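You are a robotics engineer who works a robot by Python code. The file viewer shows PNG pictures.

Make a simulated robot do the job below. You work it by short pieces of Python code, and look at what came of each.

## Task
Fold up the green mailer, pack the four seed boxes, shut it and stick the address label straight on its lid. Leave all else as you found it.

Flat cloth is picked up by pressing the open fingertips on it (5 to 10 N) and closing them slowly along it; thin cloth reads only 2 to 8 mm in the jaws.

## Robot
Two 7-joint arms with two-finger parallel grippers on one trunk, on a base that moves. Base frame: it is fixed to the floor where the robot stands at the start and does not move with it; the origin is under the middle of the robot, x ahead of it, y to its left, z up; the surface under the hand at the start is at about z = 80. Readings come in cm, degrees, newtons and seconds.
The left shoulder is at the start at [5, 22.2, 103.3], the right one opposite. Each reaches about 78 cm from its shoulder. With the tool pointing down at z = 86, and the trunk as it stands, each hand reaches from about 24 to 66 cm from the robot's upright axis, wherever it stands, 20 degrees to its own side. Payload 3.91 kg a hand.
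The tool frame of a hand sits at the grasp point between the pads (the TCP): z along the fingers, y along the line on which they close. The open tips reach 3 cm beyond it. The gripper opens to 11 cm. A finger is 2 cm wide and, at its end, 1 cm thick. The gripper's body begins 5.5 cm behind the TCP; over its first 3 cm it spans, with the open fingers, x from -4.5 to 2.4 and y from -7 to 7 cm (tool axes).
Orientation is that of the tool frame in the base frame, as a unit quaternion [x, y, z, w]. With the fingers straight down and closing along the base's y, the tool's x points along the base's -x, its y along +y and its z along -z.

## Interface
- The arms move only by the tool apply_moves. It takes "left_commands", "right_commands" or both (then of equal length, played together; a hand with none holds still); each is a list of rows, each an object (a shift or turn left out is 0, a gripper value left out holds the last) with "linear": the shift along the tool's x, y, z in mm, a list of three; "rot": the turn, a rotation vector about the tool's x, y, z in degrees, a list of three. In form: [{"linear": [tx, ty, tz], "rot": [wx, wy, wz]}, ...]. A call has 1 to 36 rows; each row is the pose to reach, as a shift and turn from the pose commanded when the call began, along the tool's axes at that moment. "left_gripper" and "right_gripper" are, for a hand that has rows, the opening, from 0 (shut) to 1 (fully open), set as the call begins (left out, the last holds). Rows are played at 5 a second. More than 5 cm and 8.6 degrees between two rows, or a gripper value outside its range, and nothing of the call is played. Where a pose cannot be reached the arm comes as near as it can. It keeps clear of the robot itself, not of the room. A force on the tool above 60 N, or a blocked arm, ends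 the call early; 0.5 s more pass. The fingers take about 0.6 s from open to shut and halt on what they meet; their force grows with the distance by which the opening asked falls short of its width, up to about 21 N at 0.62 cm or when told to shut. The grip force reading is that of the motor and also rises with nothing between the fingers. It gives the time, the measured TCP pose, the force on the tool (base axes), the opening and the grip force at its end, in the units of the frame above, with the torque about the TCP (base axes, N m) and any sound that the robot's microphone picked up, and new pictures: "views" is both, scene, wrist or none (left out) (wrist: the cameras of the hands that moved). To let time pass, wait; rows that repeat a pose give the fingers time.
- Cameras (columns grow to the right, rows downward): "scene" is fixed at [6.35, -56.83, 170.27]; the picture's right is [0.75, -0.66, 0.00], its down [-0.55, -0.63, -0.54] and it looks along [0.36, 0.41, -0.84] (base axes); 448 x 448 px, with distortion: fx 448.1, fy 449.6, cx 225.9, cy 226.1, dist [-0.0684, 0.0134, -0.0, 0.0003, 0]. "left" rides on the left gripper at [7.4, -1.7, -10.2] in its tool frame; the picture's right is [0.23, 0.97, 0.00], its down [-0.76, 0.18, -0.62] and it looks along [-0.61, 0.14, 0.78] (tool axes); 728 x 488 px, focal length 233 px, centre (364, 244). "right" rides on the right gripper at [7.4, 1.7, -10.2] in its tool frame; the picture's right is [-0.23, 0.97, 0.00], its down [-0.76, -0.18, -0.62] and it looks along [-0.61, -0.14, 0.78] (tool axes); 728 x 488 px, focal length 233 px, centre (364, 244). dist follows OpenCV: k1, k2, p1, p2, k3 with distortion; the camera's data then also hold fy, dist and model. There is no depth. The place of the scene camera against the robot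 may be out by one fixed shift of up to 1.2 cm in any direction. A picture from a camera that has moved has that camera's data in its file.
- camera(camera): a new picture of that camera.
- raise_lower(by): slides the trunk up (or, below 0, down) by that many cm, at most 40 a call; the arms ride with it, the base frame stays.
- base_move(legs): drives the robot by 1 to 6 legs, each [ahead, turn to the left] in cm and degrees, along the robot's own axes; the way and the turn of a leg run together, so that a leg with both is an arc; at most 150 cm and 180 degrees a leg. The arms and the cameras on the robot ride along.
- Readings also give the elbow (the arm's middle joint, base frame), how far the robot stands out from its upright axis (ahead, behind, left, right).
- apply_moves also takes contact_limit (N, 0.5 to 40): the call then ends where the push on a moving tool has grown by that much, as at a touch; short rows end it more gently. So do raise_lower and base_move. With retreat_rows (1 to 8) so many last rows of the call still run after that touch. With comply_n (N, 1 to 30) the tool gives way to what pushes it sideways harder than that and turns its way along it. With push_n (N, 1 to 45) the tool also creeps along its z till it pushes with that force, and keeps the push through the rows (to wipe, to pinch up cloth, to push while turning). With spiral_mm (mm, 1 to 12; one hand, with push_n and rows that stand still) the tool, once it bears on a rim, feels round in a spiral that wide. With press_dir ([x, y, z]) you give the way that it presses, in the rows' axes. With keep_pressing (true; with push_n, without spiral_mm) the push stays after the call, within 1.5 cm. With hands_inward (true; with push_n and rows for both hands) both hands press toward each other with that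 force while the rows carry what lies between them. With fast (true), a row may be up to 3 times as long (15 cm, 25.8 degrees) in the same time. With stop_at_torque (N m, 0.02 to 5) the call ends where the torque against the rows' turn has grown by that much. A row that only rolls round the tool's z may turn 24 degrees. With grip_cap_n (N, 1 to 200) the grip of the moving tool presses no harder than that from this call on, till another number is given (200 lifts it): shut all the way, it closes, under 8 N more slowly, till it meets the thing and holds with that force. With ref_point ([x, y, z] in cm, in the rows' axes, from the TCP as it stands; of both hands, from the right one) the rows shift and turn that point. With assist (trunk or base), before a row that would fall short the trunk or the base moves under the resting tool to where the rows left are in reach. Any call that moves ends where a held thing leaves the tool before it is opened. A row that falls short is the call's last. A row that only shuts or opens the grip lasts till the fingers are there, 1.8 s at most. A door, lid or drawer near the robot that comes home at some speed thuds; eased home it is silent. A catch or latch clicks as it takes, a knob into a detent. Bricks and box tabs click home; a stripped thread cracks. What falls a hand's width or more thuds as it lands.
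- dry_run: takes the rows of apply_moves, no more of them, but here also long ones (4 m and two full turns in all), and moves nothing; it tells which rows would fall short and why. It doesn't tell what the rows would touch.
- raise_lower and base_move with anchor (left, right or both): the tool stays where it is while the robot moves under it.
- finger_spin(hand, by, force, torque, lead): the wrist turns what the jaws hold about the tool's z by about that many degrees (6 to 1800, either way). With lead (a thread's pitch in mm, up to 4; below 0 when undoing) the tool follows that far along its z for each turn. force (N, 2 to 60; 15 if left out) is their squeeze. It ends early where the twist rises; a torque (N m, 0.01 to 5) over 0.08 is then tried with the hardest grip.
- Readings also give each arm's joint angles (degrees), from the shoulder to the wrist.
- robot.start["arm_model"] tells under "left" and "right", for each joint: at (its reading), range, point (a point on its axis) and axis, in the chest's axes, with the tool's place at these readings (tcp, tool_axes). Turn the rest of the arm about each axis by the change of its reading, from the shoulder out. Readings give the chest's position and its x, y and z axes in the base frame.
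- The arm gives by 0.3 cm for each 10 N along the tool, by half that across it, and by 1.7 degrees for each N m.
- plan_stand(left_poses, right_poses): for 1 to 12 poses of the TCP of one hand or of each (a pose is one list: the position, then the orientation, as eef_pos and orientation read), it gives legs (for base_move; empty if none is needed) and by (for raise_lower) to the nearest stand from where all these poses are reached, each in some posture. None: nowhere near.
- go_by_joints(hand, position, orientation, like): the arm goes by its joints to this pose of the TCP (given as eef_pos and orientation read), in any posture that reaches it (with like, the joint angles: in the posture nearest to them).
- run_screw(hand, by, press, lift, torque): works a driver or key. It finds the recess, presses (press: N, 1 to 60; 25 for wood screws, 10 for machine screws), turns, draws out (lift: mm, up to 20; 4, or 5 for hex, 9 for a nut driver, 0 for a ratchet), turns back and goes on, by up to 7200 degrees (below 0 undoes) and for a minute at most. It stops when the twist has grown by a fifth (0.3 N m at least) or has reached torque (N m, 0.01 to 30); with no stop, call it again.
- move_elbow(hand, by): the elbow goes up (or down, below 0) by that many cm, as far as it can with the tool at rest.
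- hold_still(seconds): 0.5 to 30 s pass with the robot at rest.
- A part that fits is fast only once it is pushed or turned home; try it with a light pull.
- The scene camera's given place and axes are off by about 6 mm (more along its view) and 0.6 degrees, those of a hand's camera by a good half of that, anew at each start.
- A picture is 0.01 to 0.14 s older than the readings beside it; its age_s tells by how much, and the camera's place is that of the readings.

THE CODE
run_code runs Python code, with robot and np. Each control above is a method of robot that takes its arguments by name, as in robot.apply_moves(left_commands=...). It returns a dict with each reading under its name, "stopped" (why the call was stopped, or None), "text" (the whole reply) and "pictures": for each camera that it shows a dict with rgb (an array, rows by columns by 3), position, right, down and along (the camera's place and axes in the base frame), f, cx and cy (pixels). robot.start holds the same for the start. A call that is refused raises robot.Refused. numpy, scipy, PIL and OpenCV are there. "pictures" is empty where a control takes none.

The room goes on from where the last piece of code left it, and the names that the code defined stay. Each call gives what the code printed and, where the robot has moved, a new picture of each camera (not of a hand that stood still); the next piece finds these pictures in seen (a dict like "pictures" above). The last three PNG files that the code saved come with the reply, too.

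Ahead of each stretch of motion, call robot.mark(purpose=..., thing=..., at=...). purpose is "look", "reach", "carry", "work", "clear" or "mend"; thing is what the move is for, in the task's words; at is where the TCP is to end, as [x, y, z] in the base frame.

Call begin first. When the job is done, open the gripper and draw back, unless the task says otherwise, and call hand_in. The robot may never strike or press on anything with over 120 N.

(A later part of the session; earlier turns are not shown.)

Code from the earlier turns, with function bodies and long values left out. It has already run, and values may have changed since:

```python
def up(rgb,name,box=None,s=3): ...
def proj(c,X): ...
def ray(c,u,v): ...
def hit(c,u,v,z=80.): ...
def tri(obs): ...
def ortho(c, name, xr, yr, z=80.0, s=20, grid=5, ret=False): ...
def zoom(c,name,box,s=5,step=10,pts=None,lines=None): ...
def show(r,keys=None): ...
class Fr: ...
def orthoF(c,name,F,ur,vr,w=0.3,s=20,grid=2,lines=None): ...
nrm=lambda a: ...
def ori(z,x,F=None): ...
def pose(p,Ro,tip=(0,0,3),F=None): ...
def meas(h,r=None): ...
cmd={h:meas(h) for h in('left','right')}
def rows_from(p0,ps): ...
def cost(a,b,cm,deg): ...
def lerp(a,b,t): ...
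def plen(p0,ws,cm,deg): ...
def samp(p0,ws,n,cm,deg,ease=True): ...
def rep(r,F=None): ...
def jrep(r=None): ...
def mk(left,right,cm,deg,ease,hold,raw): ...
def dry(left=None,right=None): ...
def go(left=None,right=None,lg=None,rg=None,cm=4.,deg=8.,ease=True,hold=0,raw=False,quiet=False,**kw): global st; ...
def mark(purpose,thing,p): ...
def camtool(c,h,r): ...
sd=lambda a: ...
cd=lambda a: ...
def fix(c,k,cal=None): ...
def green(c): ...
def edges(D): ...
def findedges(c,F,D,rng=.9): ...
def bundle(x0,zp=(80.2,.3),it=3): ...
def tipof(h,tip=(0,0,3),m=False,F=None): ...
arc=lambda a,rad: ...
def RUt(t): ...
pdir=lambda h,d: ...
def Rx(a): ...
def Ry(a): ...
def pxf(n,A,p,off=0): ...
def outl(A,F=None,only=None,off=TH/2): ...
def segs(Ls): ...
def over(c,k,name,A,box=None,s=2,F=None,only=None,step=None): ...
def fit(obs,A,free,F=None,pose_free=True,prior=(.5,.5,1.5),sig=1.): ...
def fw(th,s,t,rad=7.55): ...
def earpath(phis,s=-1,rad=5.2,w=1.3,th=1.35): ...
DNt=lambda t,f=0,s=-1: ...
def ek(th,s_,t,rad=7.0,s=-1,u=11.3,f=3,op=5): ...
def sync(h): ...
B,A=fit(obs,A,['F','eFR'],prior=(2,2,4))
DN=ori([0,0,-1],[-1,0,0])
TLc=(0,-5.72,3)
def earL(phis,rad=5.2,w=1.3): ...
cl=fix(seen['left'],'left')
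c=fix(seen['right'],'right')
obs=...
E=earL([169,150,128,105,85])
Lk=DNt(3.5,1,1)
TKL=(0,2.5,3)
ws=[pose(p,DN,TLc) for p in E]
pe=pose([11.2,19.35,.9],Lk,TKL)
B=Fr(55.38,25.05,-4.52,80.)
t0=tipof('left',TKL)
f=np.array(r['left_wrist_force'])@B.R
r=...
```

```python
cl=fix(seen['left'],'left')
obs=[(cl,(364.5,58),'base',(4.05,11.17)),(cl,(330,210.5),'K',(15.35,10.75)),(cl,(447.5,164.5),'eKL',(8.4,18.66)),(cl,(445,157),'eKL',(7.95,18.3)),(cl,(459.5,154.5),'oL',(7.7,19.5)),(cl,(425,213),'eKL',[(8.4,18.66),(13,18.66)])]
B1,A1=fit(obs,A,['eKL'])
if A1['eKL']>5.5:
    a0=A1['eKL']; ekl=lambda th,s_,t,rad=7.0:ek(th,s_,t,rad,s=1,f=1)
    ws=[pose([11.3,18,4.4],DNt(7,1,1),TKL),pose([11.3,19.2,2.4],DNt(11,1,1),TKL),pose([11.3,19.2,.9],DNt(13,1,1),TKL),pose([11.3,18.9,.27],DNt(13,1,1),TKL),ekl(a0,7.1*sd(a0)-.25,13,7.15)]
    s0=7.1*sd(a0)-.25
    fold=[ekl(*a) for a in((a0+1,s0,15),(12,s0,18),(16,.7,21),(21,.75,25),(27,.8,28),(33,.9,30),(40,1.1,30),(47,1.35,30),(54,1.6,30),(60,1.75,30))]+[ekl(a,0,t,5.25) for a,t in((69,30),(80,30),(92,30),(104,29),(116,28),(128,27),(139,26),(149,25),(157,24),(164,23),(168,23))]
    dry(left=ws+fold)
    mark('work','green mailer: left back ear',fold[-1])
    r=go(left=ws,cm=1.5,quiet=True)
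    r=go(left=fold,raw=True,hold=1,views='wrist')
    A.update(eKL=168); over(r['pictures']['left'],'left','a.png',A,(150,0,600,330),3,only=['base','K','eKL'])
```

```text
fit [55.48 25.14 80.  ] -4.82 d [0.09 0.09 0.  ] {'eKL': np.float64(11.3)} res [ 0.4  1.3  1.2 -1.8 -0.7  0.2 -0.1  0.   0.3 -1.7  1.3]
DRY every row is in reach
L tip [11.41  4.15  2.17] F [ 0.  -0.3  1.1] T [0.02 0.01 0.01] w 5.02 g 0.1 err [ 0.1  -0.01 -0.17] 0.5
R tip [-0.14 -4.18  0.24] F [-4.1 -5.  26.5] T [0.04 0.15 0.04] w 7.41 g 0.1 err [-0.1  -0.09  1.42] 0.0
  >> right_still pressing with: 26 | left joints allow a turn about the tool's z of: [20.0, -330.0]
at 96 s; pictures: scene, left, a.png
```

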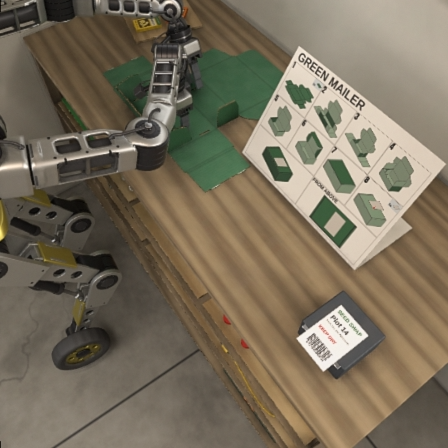

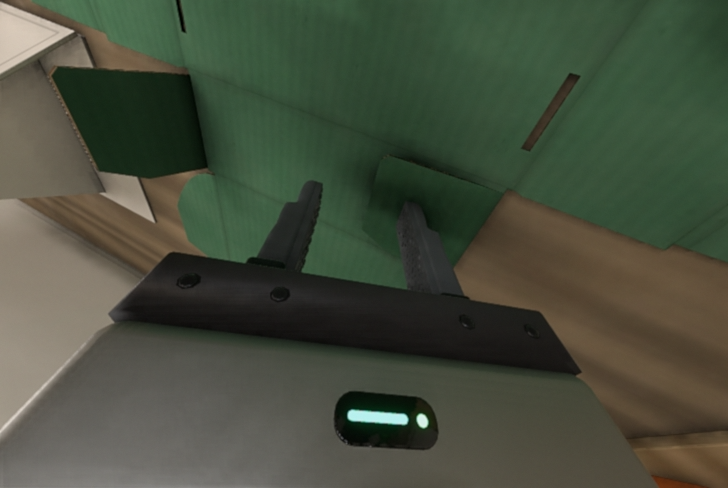

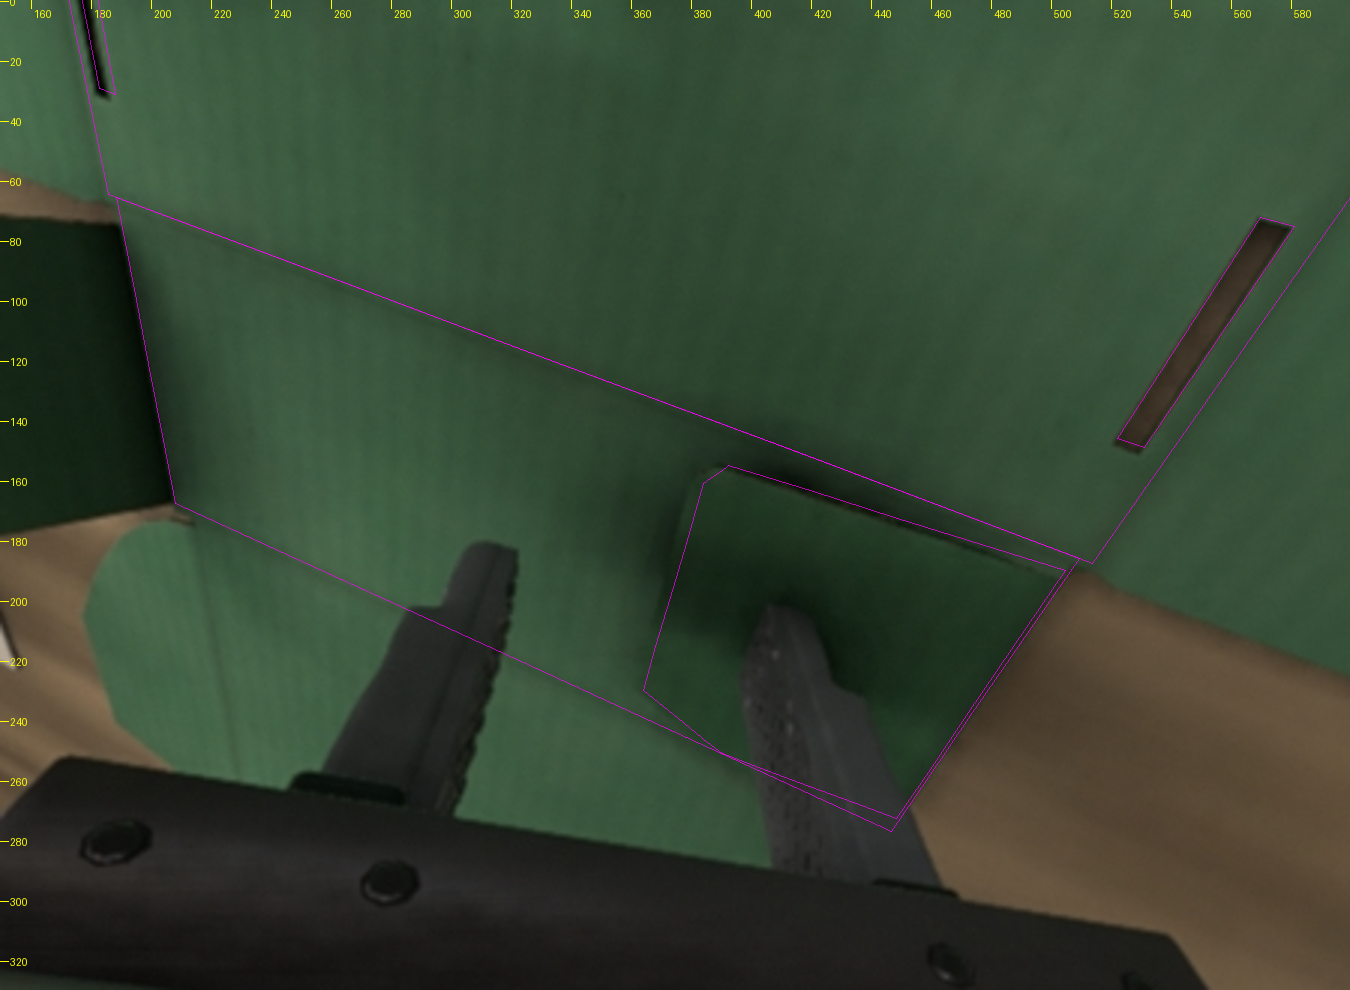

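```python
B=Fr(55.43,25.1,-4.65,80.); sync('left')
Tf=lambda tau:ori([sd(tau),0,-cd(tau)],[-1,0,0])
ws=[ek(a,0,t,rd,s=1,u=u,f=1) for a,t,rd,u in((156,21,5.25,11.4),(138,16,5.1,11.7),(120,10,4.9,12.0),(102,5,4.6,12.3),(86,2,4.4,12.5))]+[pose([12.7,11.6,4.45],Tf(0))]
mark('reach','green mailer: left back ear',ws[-1])
r=go(left=ws,cm=2,quiet=True)
r=go(lg=0,grip_cap_n=7.5,views='wrist')
A.update(eKL=90); over(r['pictures']['left'],'left','a.png',A,(150,0,600,330),3,only=['base','K','eKL'])
```

```text
L tip [12.62 11.56  4.64] F [-0.6 -1.6 -0.5] T [-0.11 -0.03  0.  ] w 0.3 g 8.4 err [-0.07 -0.04  0.19] 0.3
R tip [-0.18 -4.23  0.24] F [-3.5 -4.2 26.1] T [0.05 0.16 0.02] w 7.41 g 0.1 err [-0.1  -0.08  1.42] 0.0
  >> left_mean force: [-0.21, -0.15, -0.01] | right_mean force: [-4.29, -4.1, 25.91] | right_still pressing with: 26 | left joints allow a turn about the tool's z of: [20.0, -320.0]
at 101 s; pictures: scene, left, a.png
```

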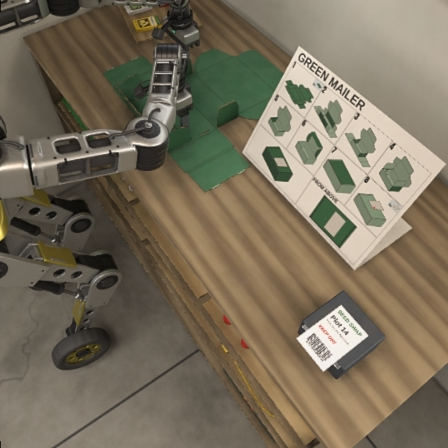

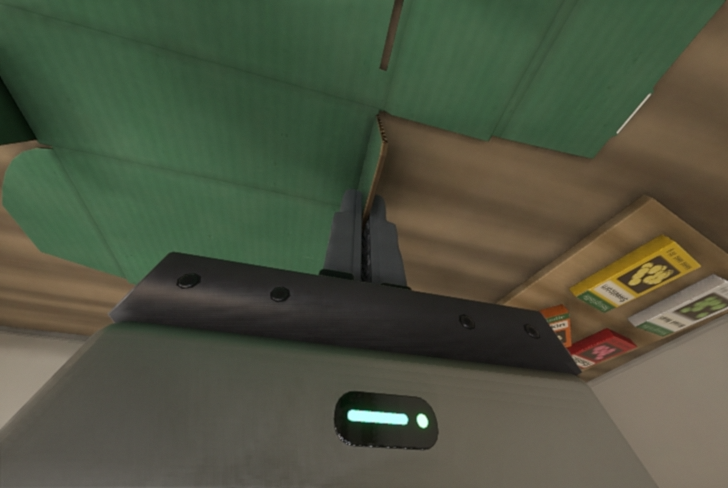

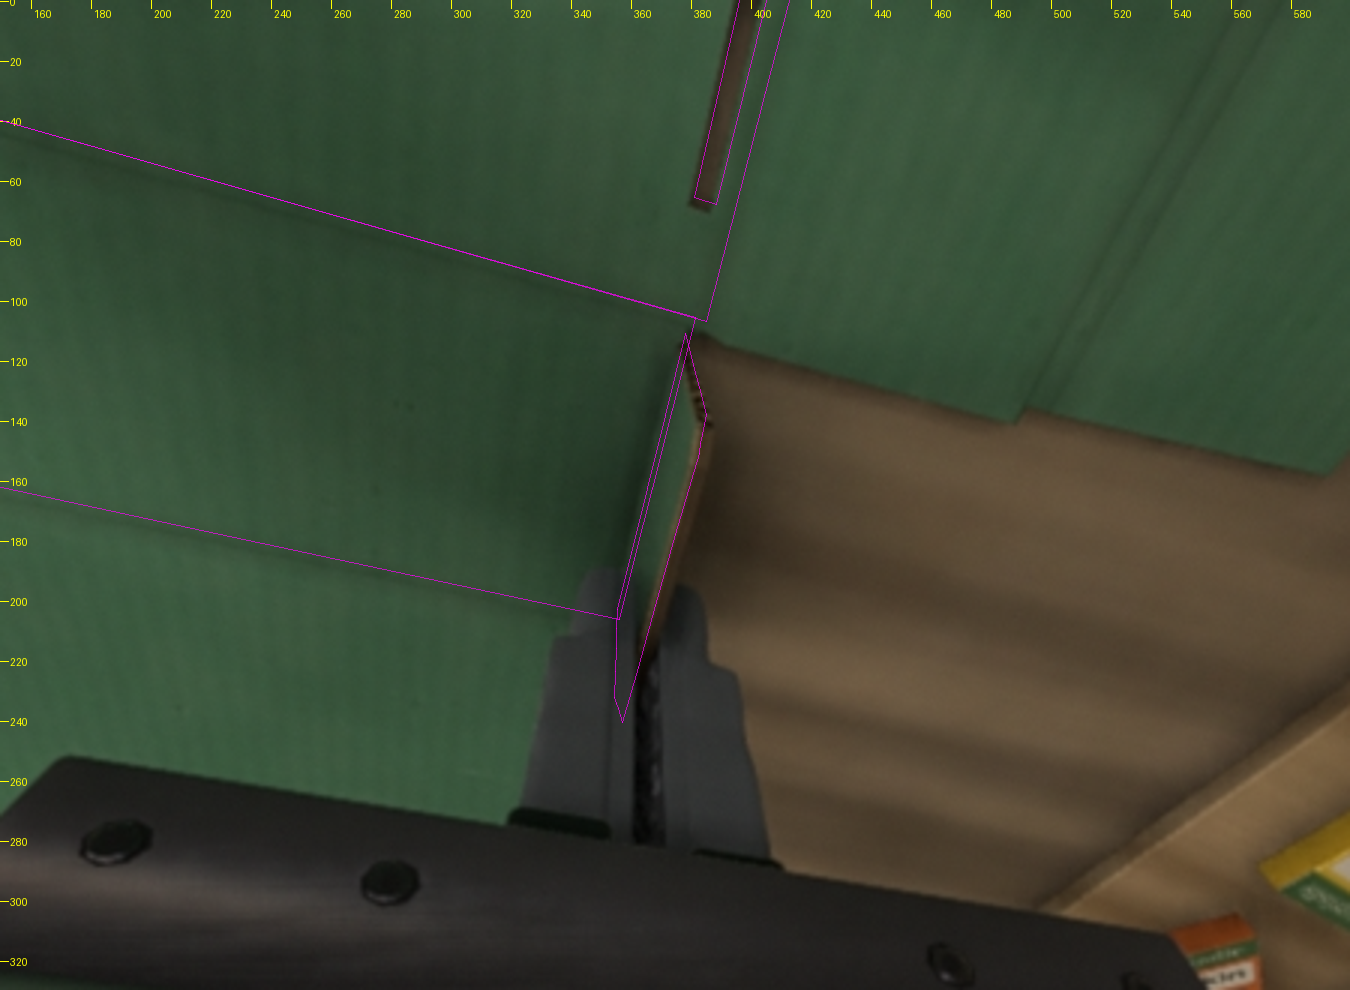

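```python
TH=.3
sync('left'); PP=(0,0,1.7); p0=tipof('left',PP); print(p0)
rho=np.hypot(p0[0]-7.7,p0[2]-.15); al0=np.degrees(np.arctan2(p0[2]-.15,p0[0]-7.7))
sw=lambda d,tau,dr=0:pose([7.7+(rho+dr)*cd(al0+d),p0[1],.15+(rho+dr)*sd(al0+d)],Tf(tau),PP)
mark('work','green mailer: raise back wall',sw(92,12))
r=go(left=[sw(d,d*.14) for d in(2,5,10,16,23,30,37,44,50,54)],raw=True,hold=1,views='wrist')
A.update(K=48); over(r['pictures']['left'],'left','a.png',A,(0,0,728,330),2)
over(robot.camera(camera='scene')['pictures']['scene'],'scene','b.png',A,(90,0,300,200),6)
```

```text
[12.6391758  11.58969433  5.96670188]
L tip [ 6.37 11.83  6.33] F [ 5.5 -0.8  1.9] T [-0.11 -0.21  0.08] w 0.3 g 8.2 err [0.25 0.26 0.05] 1.2
R tip [-0.27 -4.2   0.3 ] F [-5.3 -1.7 27.6] T [-0.2   0.16  0.25] w 7.43 g 0.1 err [-0.19 -0.05  1.48] 0.8
  >> right_still pressing with: 26 | left joints allow a turn about the tool's z of: [40.0, -290.0]
at 103 s; pictures: scene, left, a.png, b.png
```

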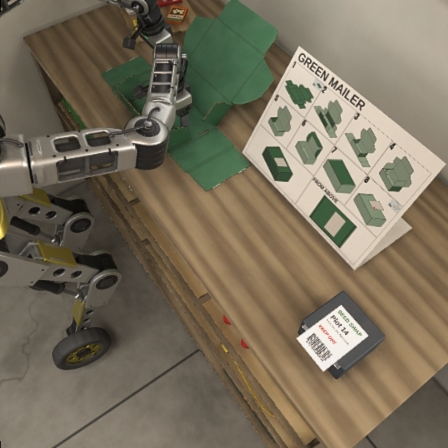

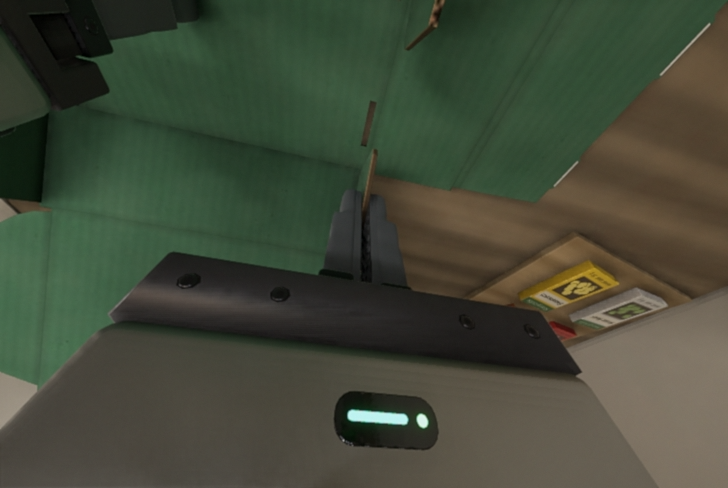

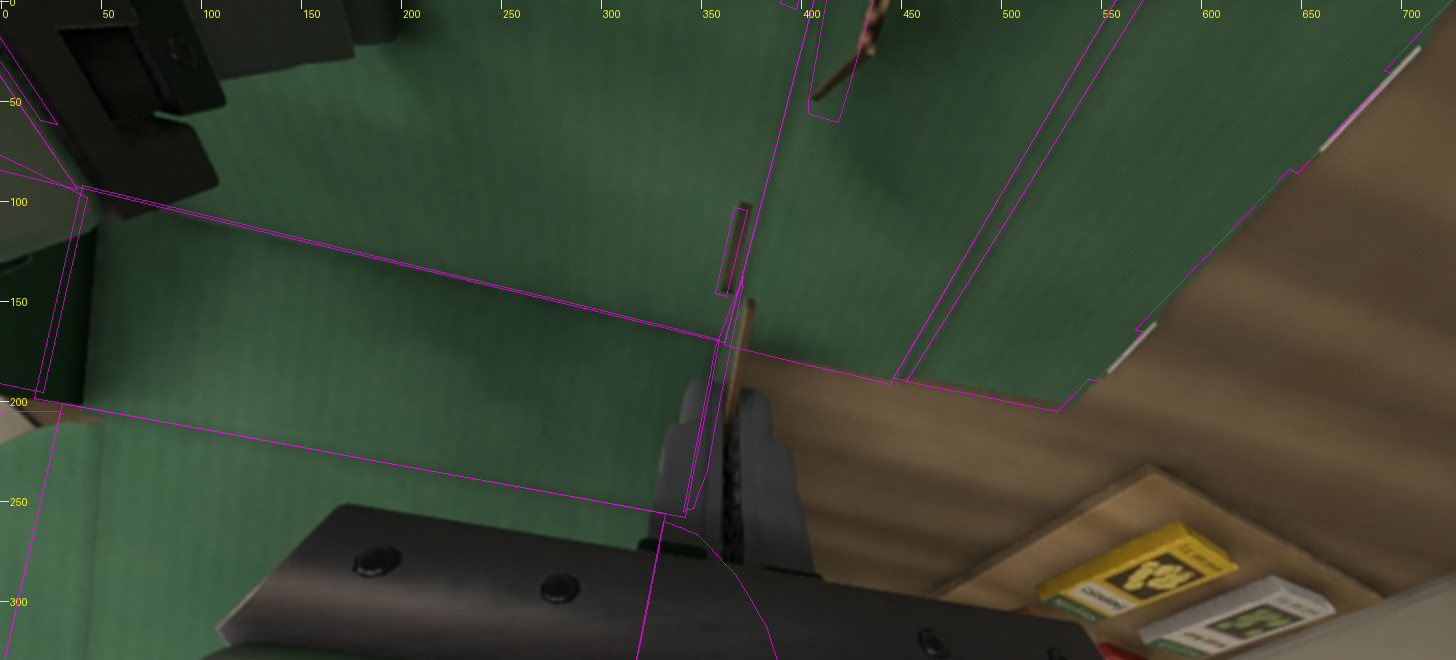

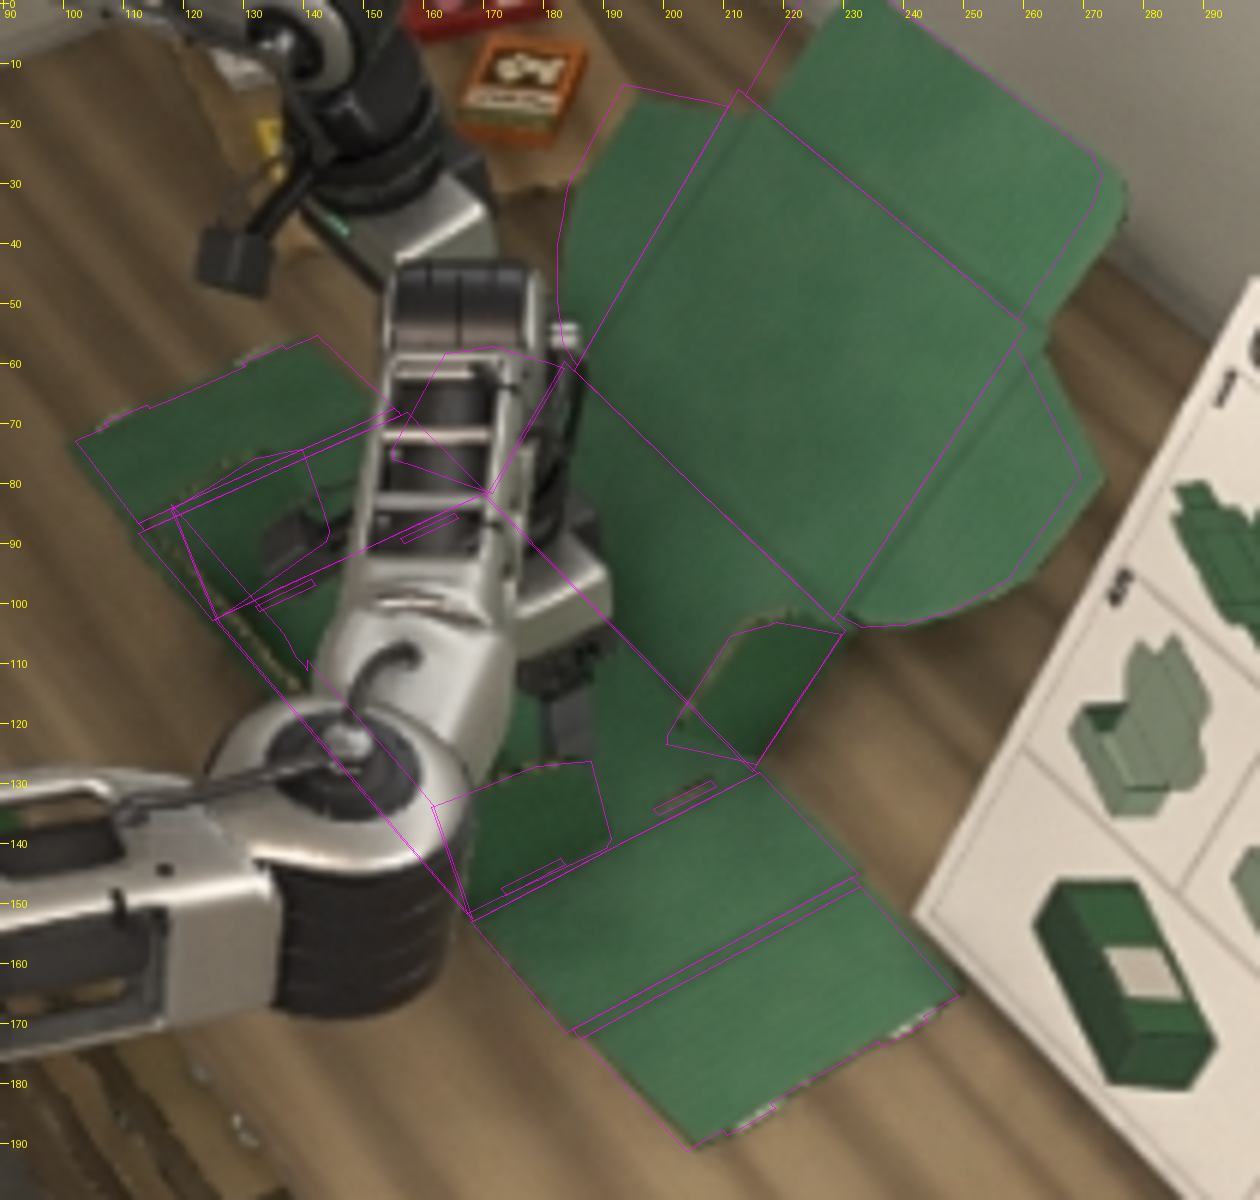

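```python
v1=11.6
ws=[pose([u,v1,w],Tf(t),PP) for u,w,t in((5.2,7.15,8.5),(4.2,6.5,9.5),(3.3,5.7,10.5),(2.6,4.8,11.5),(2.15,3.9,12),(2.0,3.1,12))]
r=go(left=ws,cm=.8,hold=1,views='wrist')
A.update(K=85); over(r['pictures']['left'],'left','a.png',A,(0,0,728,330),2)
over(robot.camera(camera='scene')['pictures']['scene'],'scene','b.png',A,(90,0,300,200),6)
```

```text
L tip [ 2.2  11.73  2.16] F [-4.  -0.3 10. ] T [-0.04 -0.11  0.07] w 0.27 g 7.9 err [-0.09  0.13  0.33] 0.5
R tip [-0.26 -4.2   0.3 ] F [-3.2  0.2 23.6] T [-0.15  0.18  0.28] w 7.43 g 0.0 err [-0.19 -0.05  1.48] 0.8
  >> right_still pressing with: 26 | left joints allow a turn about the tool's z of: [60.0, -290.0]
at 106 s; pictures: scene, left, a.png, b.png
```

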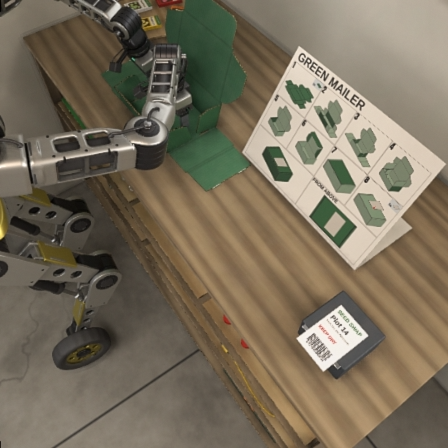

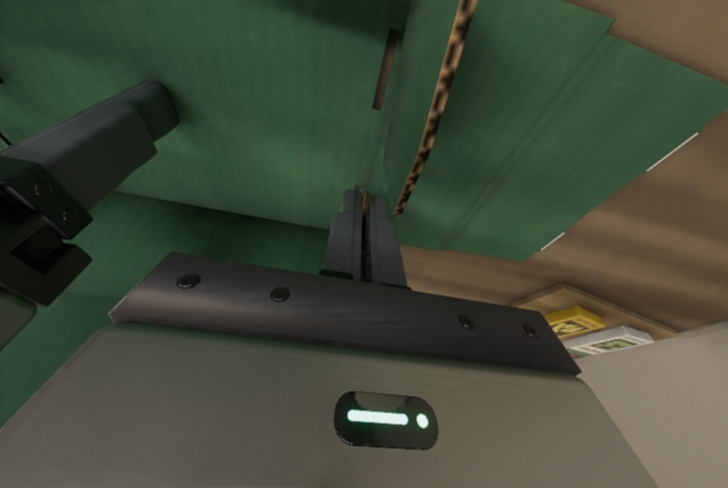

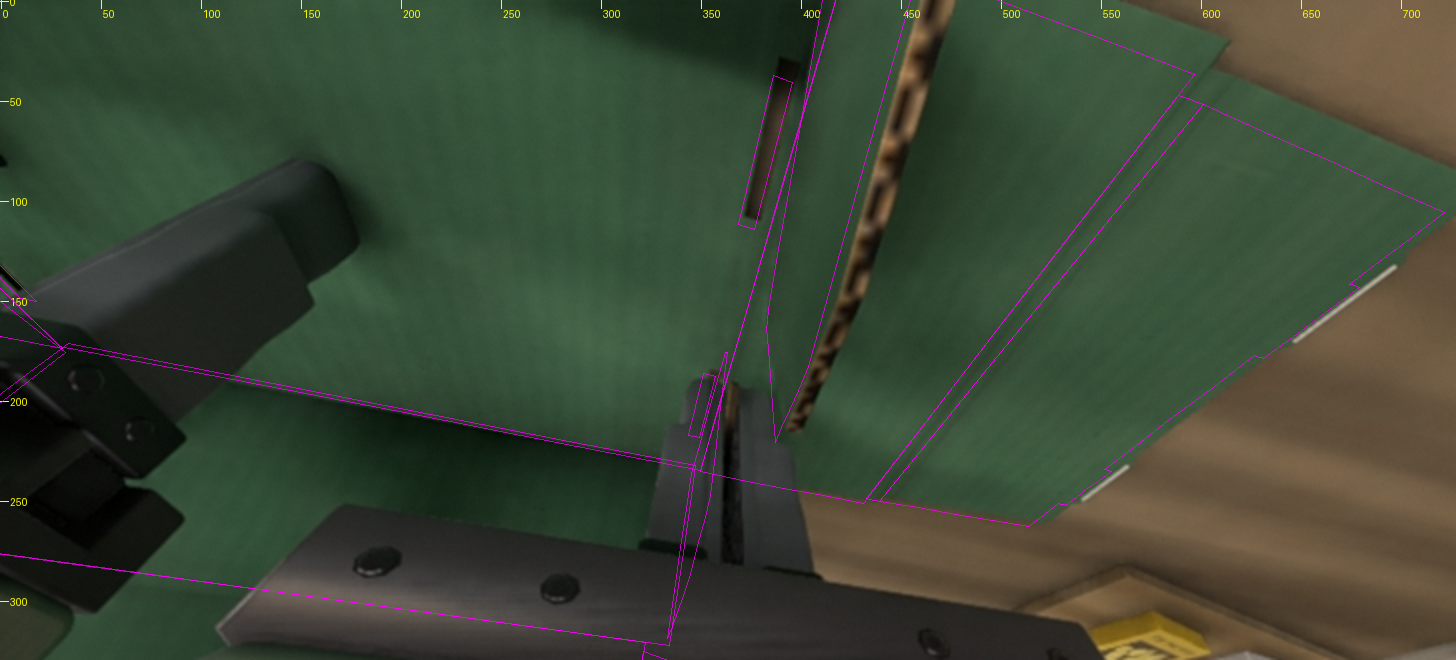

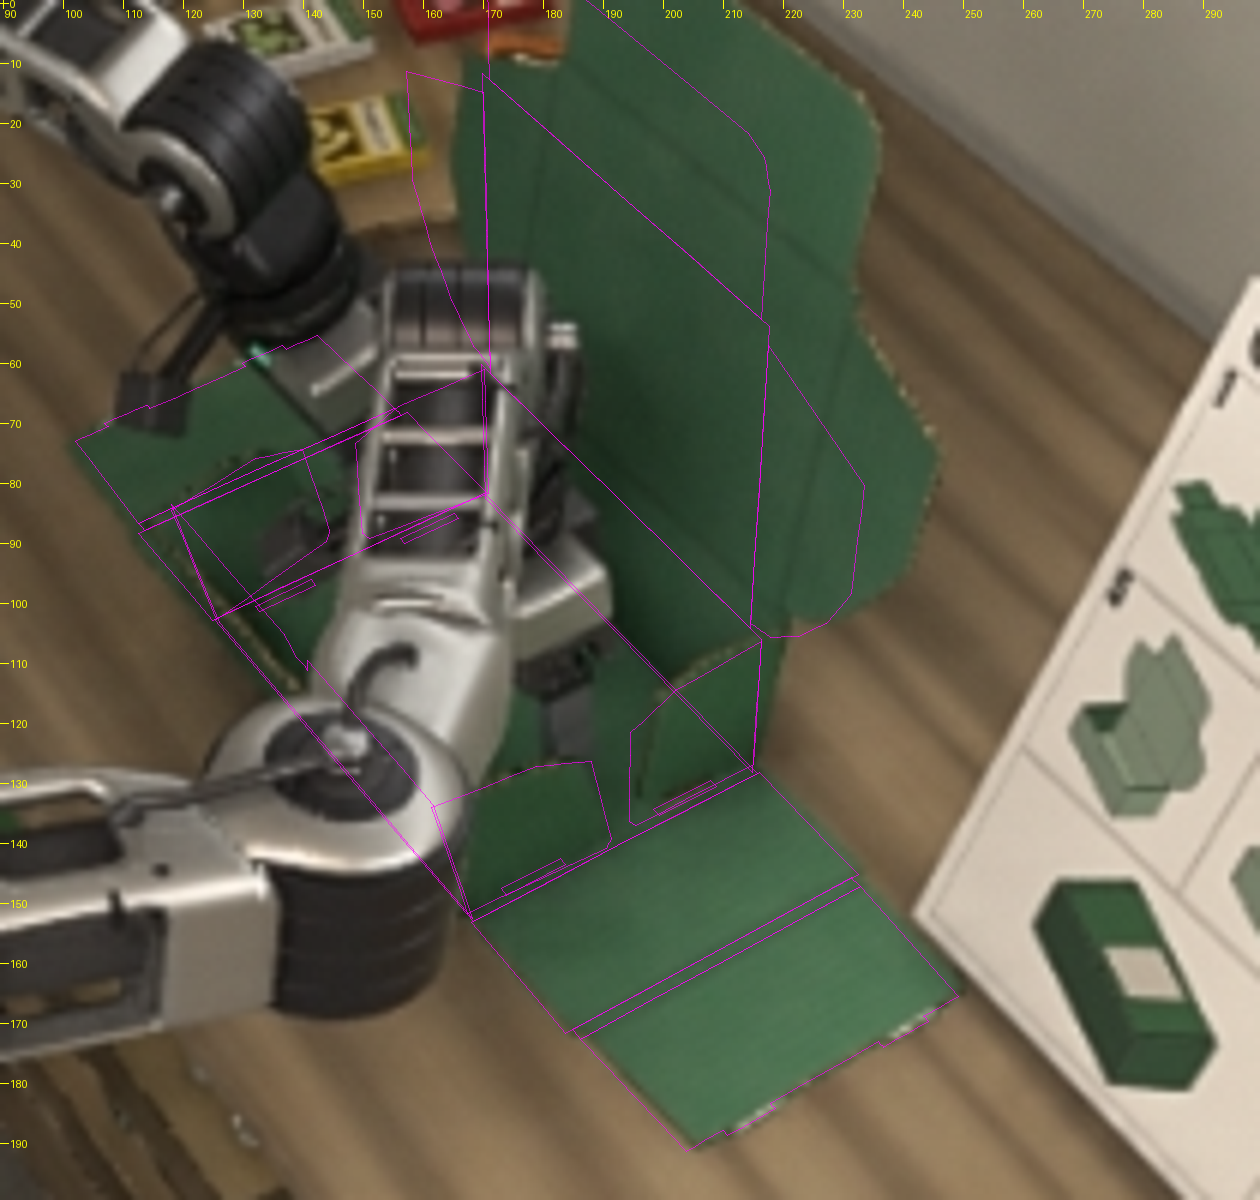

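```python
mark('work','green mailer: hold back wall and base',pose([2.2,11.6,.5],Tf(11)))
r=go(left=[pose([u,11.6,w],Tf(t)) for u,w,t in((2.2,1.4,12),(2.1,1.0,12),(2.05,.6,11.5),(2.0,.25,11),(2.0,-.05,11),(2.0,-.3,11))],raw=True,hold=1,views='wrist')
over(r['pictures']['left'],'left','a.png',A,(0,0,728,330),2)
over(robot.camera(camera='scene')['pictures']['scene'],'scene','b.png',A,(90,0,300,200),6)
```

```text
L tip [ 2.09 11.69  0.52] F [-4.9  1.2 16.3] T [-0.02 -0.11  0.06] w 0.27 g 8.3 err [0.05 0.1  0.82] 0.9
R tip [-0.26 -4.2   0.3 ] F [-3.9 -0.3 25.9] T [-0.18  0.21  0.25] w 7.43 g 0.0 err [-0.19 -0.05  1.48] 0.7
  >> right_still pressing with: 26 | left joints allow a turn about the tool's z of: [60.0, -290.0]
at 107 s; pictures: scene, left, a.png, b.png
```

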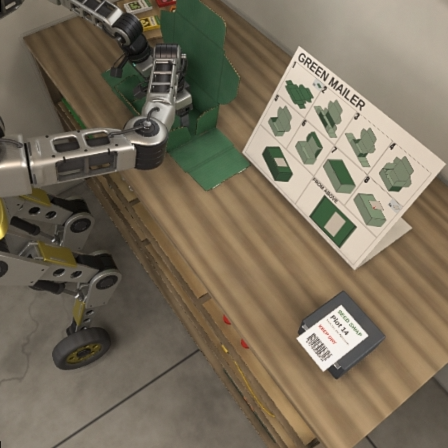

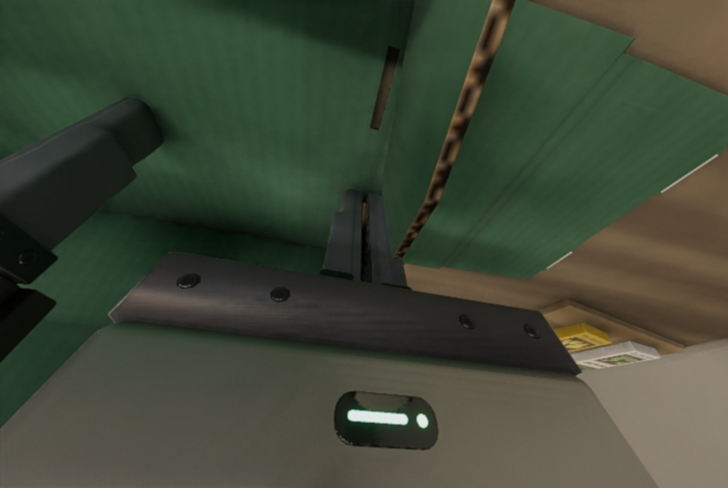

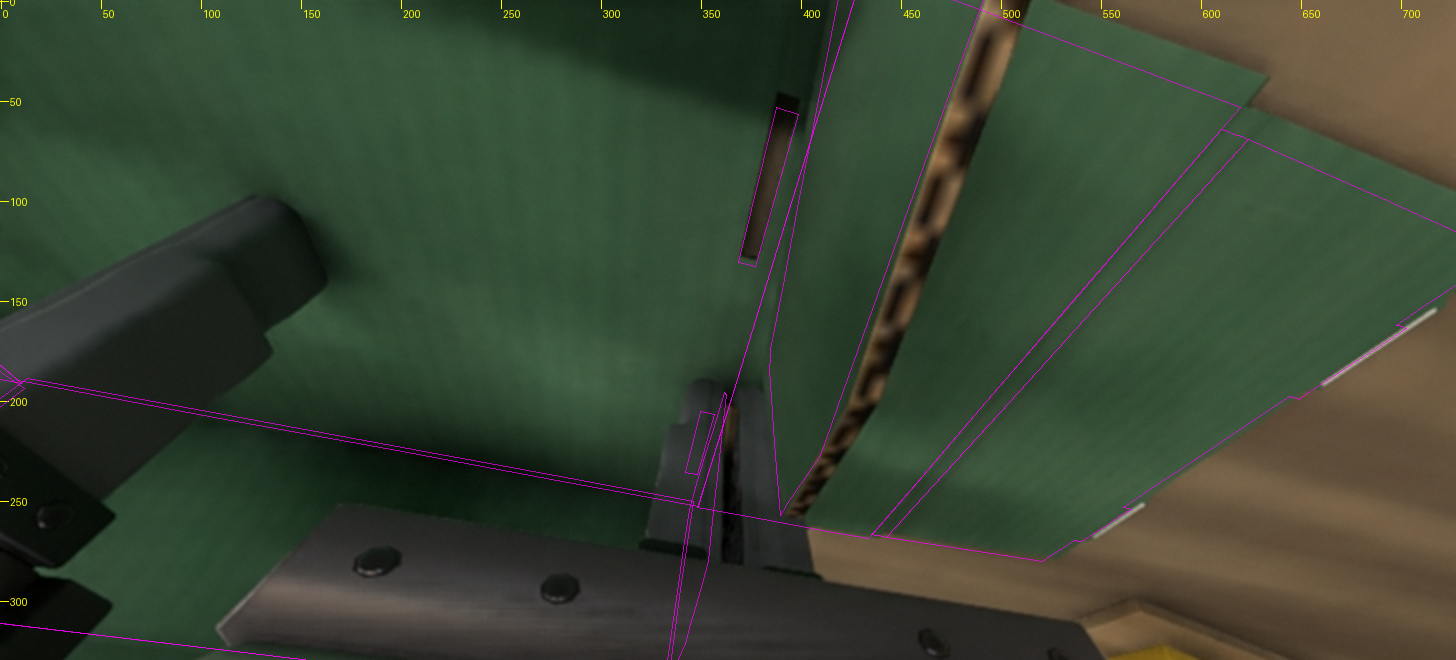

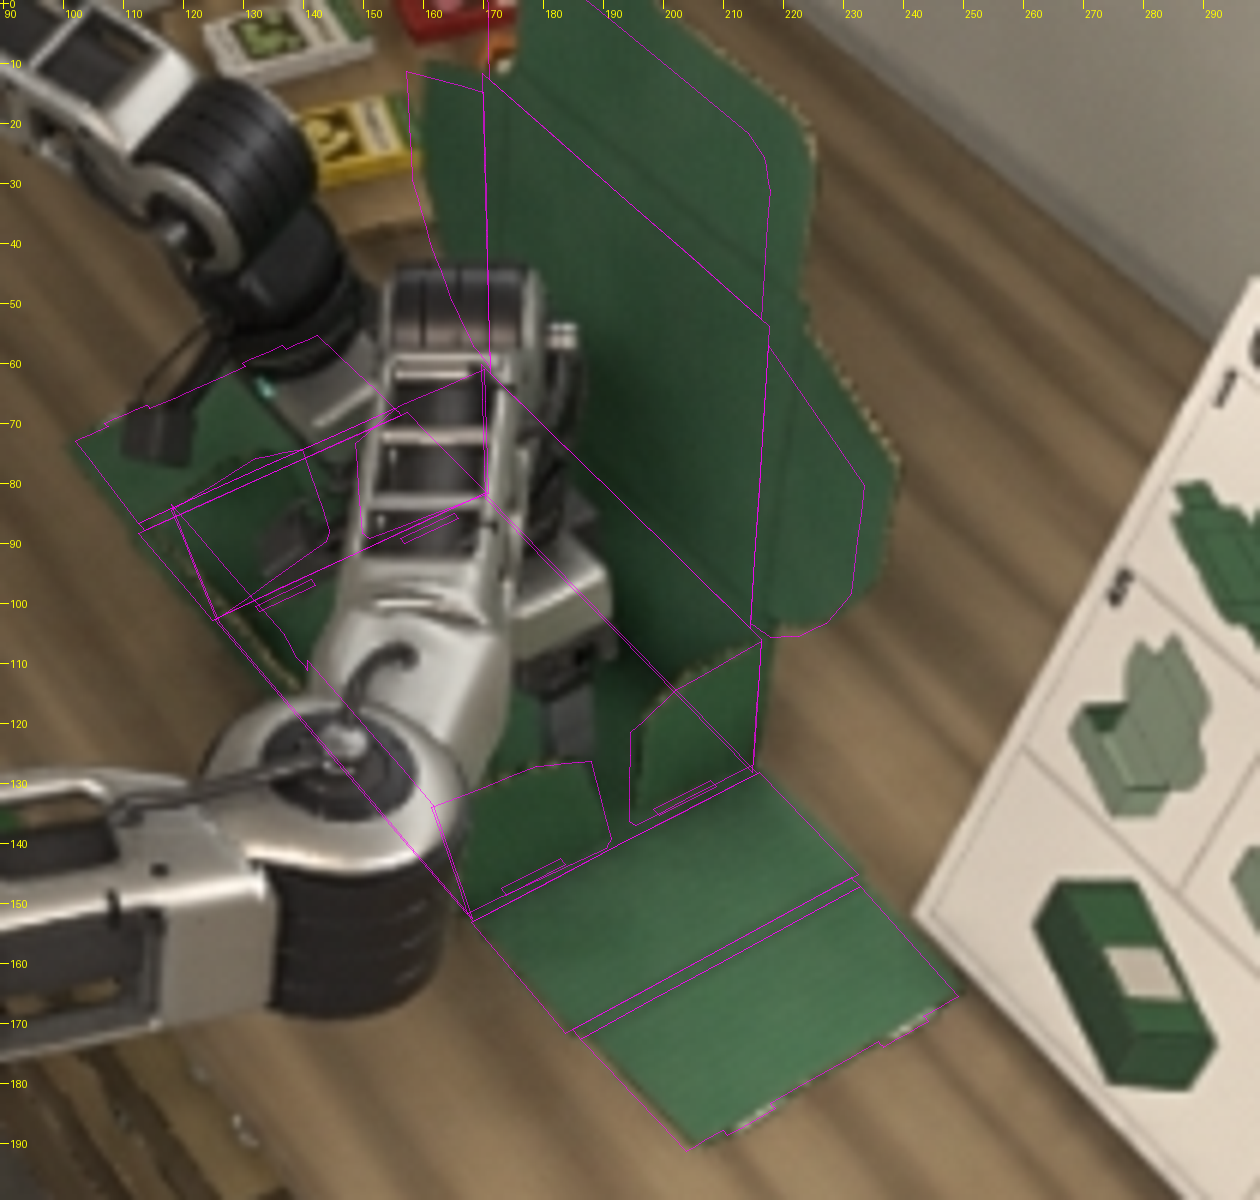

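```python
sync('right'); TR=(0,-4.15,3)
ws=[pose([-.2,-4.2,2.5],Tf(0)),pose([.6,-4.4,7.6],Tf(4)),pose([2.0,-5.6,9.2],Tf(7)),pose([3.2,-11.8,9.0],Tf(8),TR)]
dry(right=ws)
mark('reach','green mailer: right back ear',ws[-1])
r=go(right=ws,cm=3,views='wrist'); sync('right')
A.update(K=80,F=77); over(r['pictures']['right'],'right','a.png',A,(0,0,728,330),2)
```

```text
DRY every row is in reach
L tip [ 2.03 11.67  0.58] F [-6.7  1.7 18.1] T [0.08 0.05 0.01] w 0.28 g 8.3 err [0.   0.07 0.88] 0.6
R tip [ 3.22 -7.72  8.89] F [ 0.3 -0.8  0.1] T [-0.02 -0.01 -0.01] w 7.46 g 0.0 err [ 0.03 -0.07 -0.11] 0.5
  >> right joints allow a turn about the tool's z of: [120.0, -220.0]
at 110 s; pictures: scene, right, a.png
```

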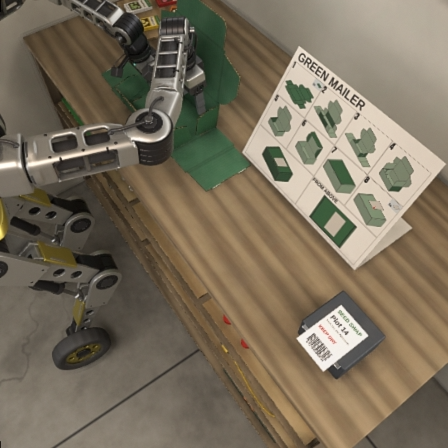

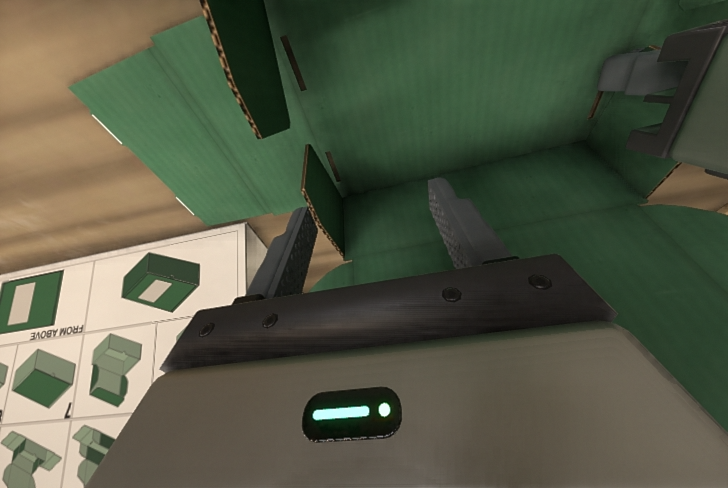

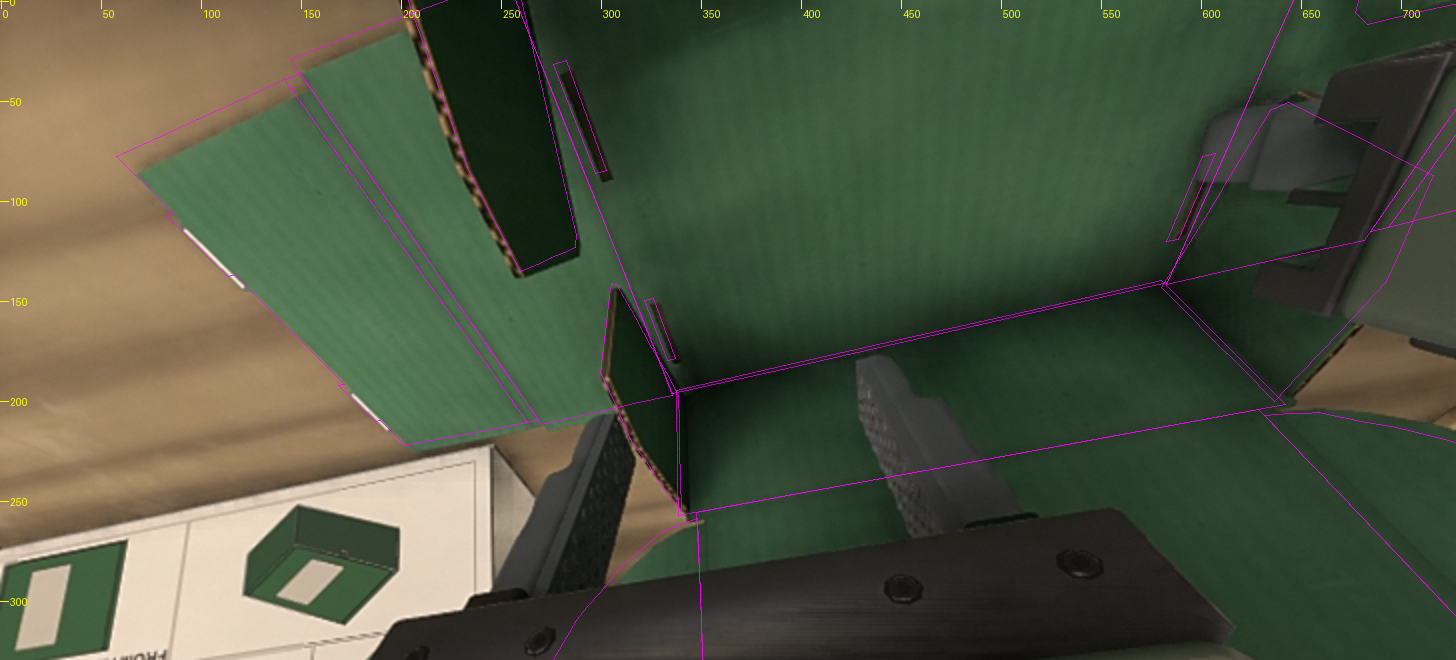

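```python
c=fix(seen['right'],'right')
obs=[(c,(293.5,62.5),'base',(-4.05,-11.17)),(c,(334,167),'base',(4.05,-11.17)),(c,(69,86),'iR',(-7.05,-27.6)),(c,(207,225.5),'iR',(7.05,-27.6)),(c,(302.5,189),'eKR',(13.55,-18.66),0),(c,(320,226),'eKR',(14.7,-16.3),0),(c,(258.5,137.5),'eFR',(-13.55,-18.66),0),(c,(232,89),'eFR',(-14.7,-16.3),0),(c,(350,260),'K',(15.3,-10.7)),(c,(641,203),'K',(15.3,10.7)),(c,(591,119),'base',(5.6,11.17))]
B,A=fit(obs,A,['F','eFR','K','eKR'],prior=(1,1,2))
print(pxf('eKR',A,[(14.7,-16.3),(15.05,-11.55),(13.55,-18.66)]).round(2),pxf('eFR',A,[(-14.7,-16.3)]).round(2),tipof('right',TR,True),tipof('left',m=True))
```

```text
fit [55.55 25.33 80.  ] -3.75 d [0.1  0.24 0.  ] {'F': np.float64(76.4), 'eFR': np.float64(78.6), 'K': np.float64(79.8), 'eKR': np.float64(85.4)} res [ 1.3  1.5 -0.1 -0.3 -1.5  0.   1.  -0.3  0.6  1.2 -1.  -2.7 -0.4  1.7
  0.5 -0.7  2.9 -3.2 -5.6 -0.9 -0.5 -1.2]
[[  4.2  -11.93   8.01]
 [  8.92 -11.55   7.51]
 [  1.68 -12.12   7.29]] [[ -4.75 -12.49   8.18]] [  2.89794944 -12.15751939   8.88733279] [ 2.11208858 11.39755525  0.58136932]
at 110 s; pictures: none, as the robot has not moved
```

```python
mark('work','green mailer: bring back wall upright',pose([3.3,-11.9,7.5],Tf(8),TR))
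r=go(right=[pose([3.9,-11.9,8.4],Tf(7),TR),pose([4.05,-11.9,8.05],Tf(7),TR),pose([4.0,-11.9,7.85],Tf(7),TR)],cm=.5,hold=1)
r=go(lg=0,grip_cap_n=1.5)
r=go(right=[pose([u,-11.88,w],Tf(7),TR) for u,w in((3.8,7.68),(3.55,7.5),(3.3,7.33))],raw=True,hold=1,views='wrist')
over(r['pictures']['right'],'right','a.png',dict(A,K=86),(100,0,728,330),2.4)
over(robot.camera(camera='scene')['pictures']['scene'],'scene','b.png',dict(A,K=86),(90,0,300,200),6)
```

```text
L tip [ 2.11 11.4   0.58] F [-6.8  2.4 18.2] T [0.05 0.04 0.03] w 0.28 g 9.0 err [0.   0.07 0.88] 0.6
R tip [ 4.08 -7.86  7.94] F [ 1.  -0.8  1.4] T [-0.06 -0.    0.02] w 7.46 g 0.0 err [ 0.07 -0.11  0.09] 0.4
  >> right joints allow a turn about the tool's z of: [140.0, -220.0]
L tip [ 2.11 11.4   0.58] F [-6.   1.6 16.9] T [0.02 0.08 0.03] w 0.28 g 8.0 err [0.   0.07 0.88] 0.6
R tip [ 4.08 -7.87  7.93] F [-0.1 -0.5  1.6] T [-0.08  0.03 -0.02] w 7.46 g 0.0 err [ 0.07 -0.12  0.08] 0.4
  >> left_mean force: [-6.41, 2.85, 17.77] | right_mean force: [0.69, 0.22, 1.45] | left joints allow a turn about the tool's z of: [60.0, -290.0]
L tip [ 2.13 11.38  0.57] F [-5.9  2.  17.6] T [ 0.05 -0.05 -0.1 ] w 0.28 g 8.6 err [0.02 0.06 0.87] 0.6
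R tip [ 3.55 -7.74  7.69] F [5.5 0.6 8.5] T [-0.37 -0.22  0.27] w 7.45 g 0.1 err [0.2  0.03 0.35] 1.2
  >> right joints allow a turn about the tool's z of: [120.0, -220.0]
at 112 s; pictures: scene, right, a.png, b.png
```

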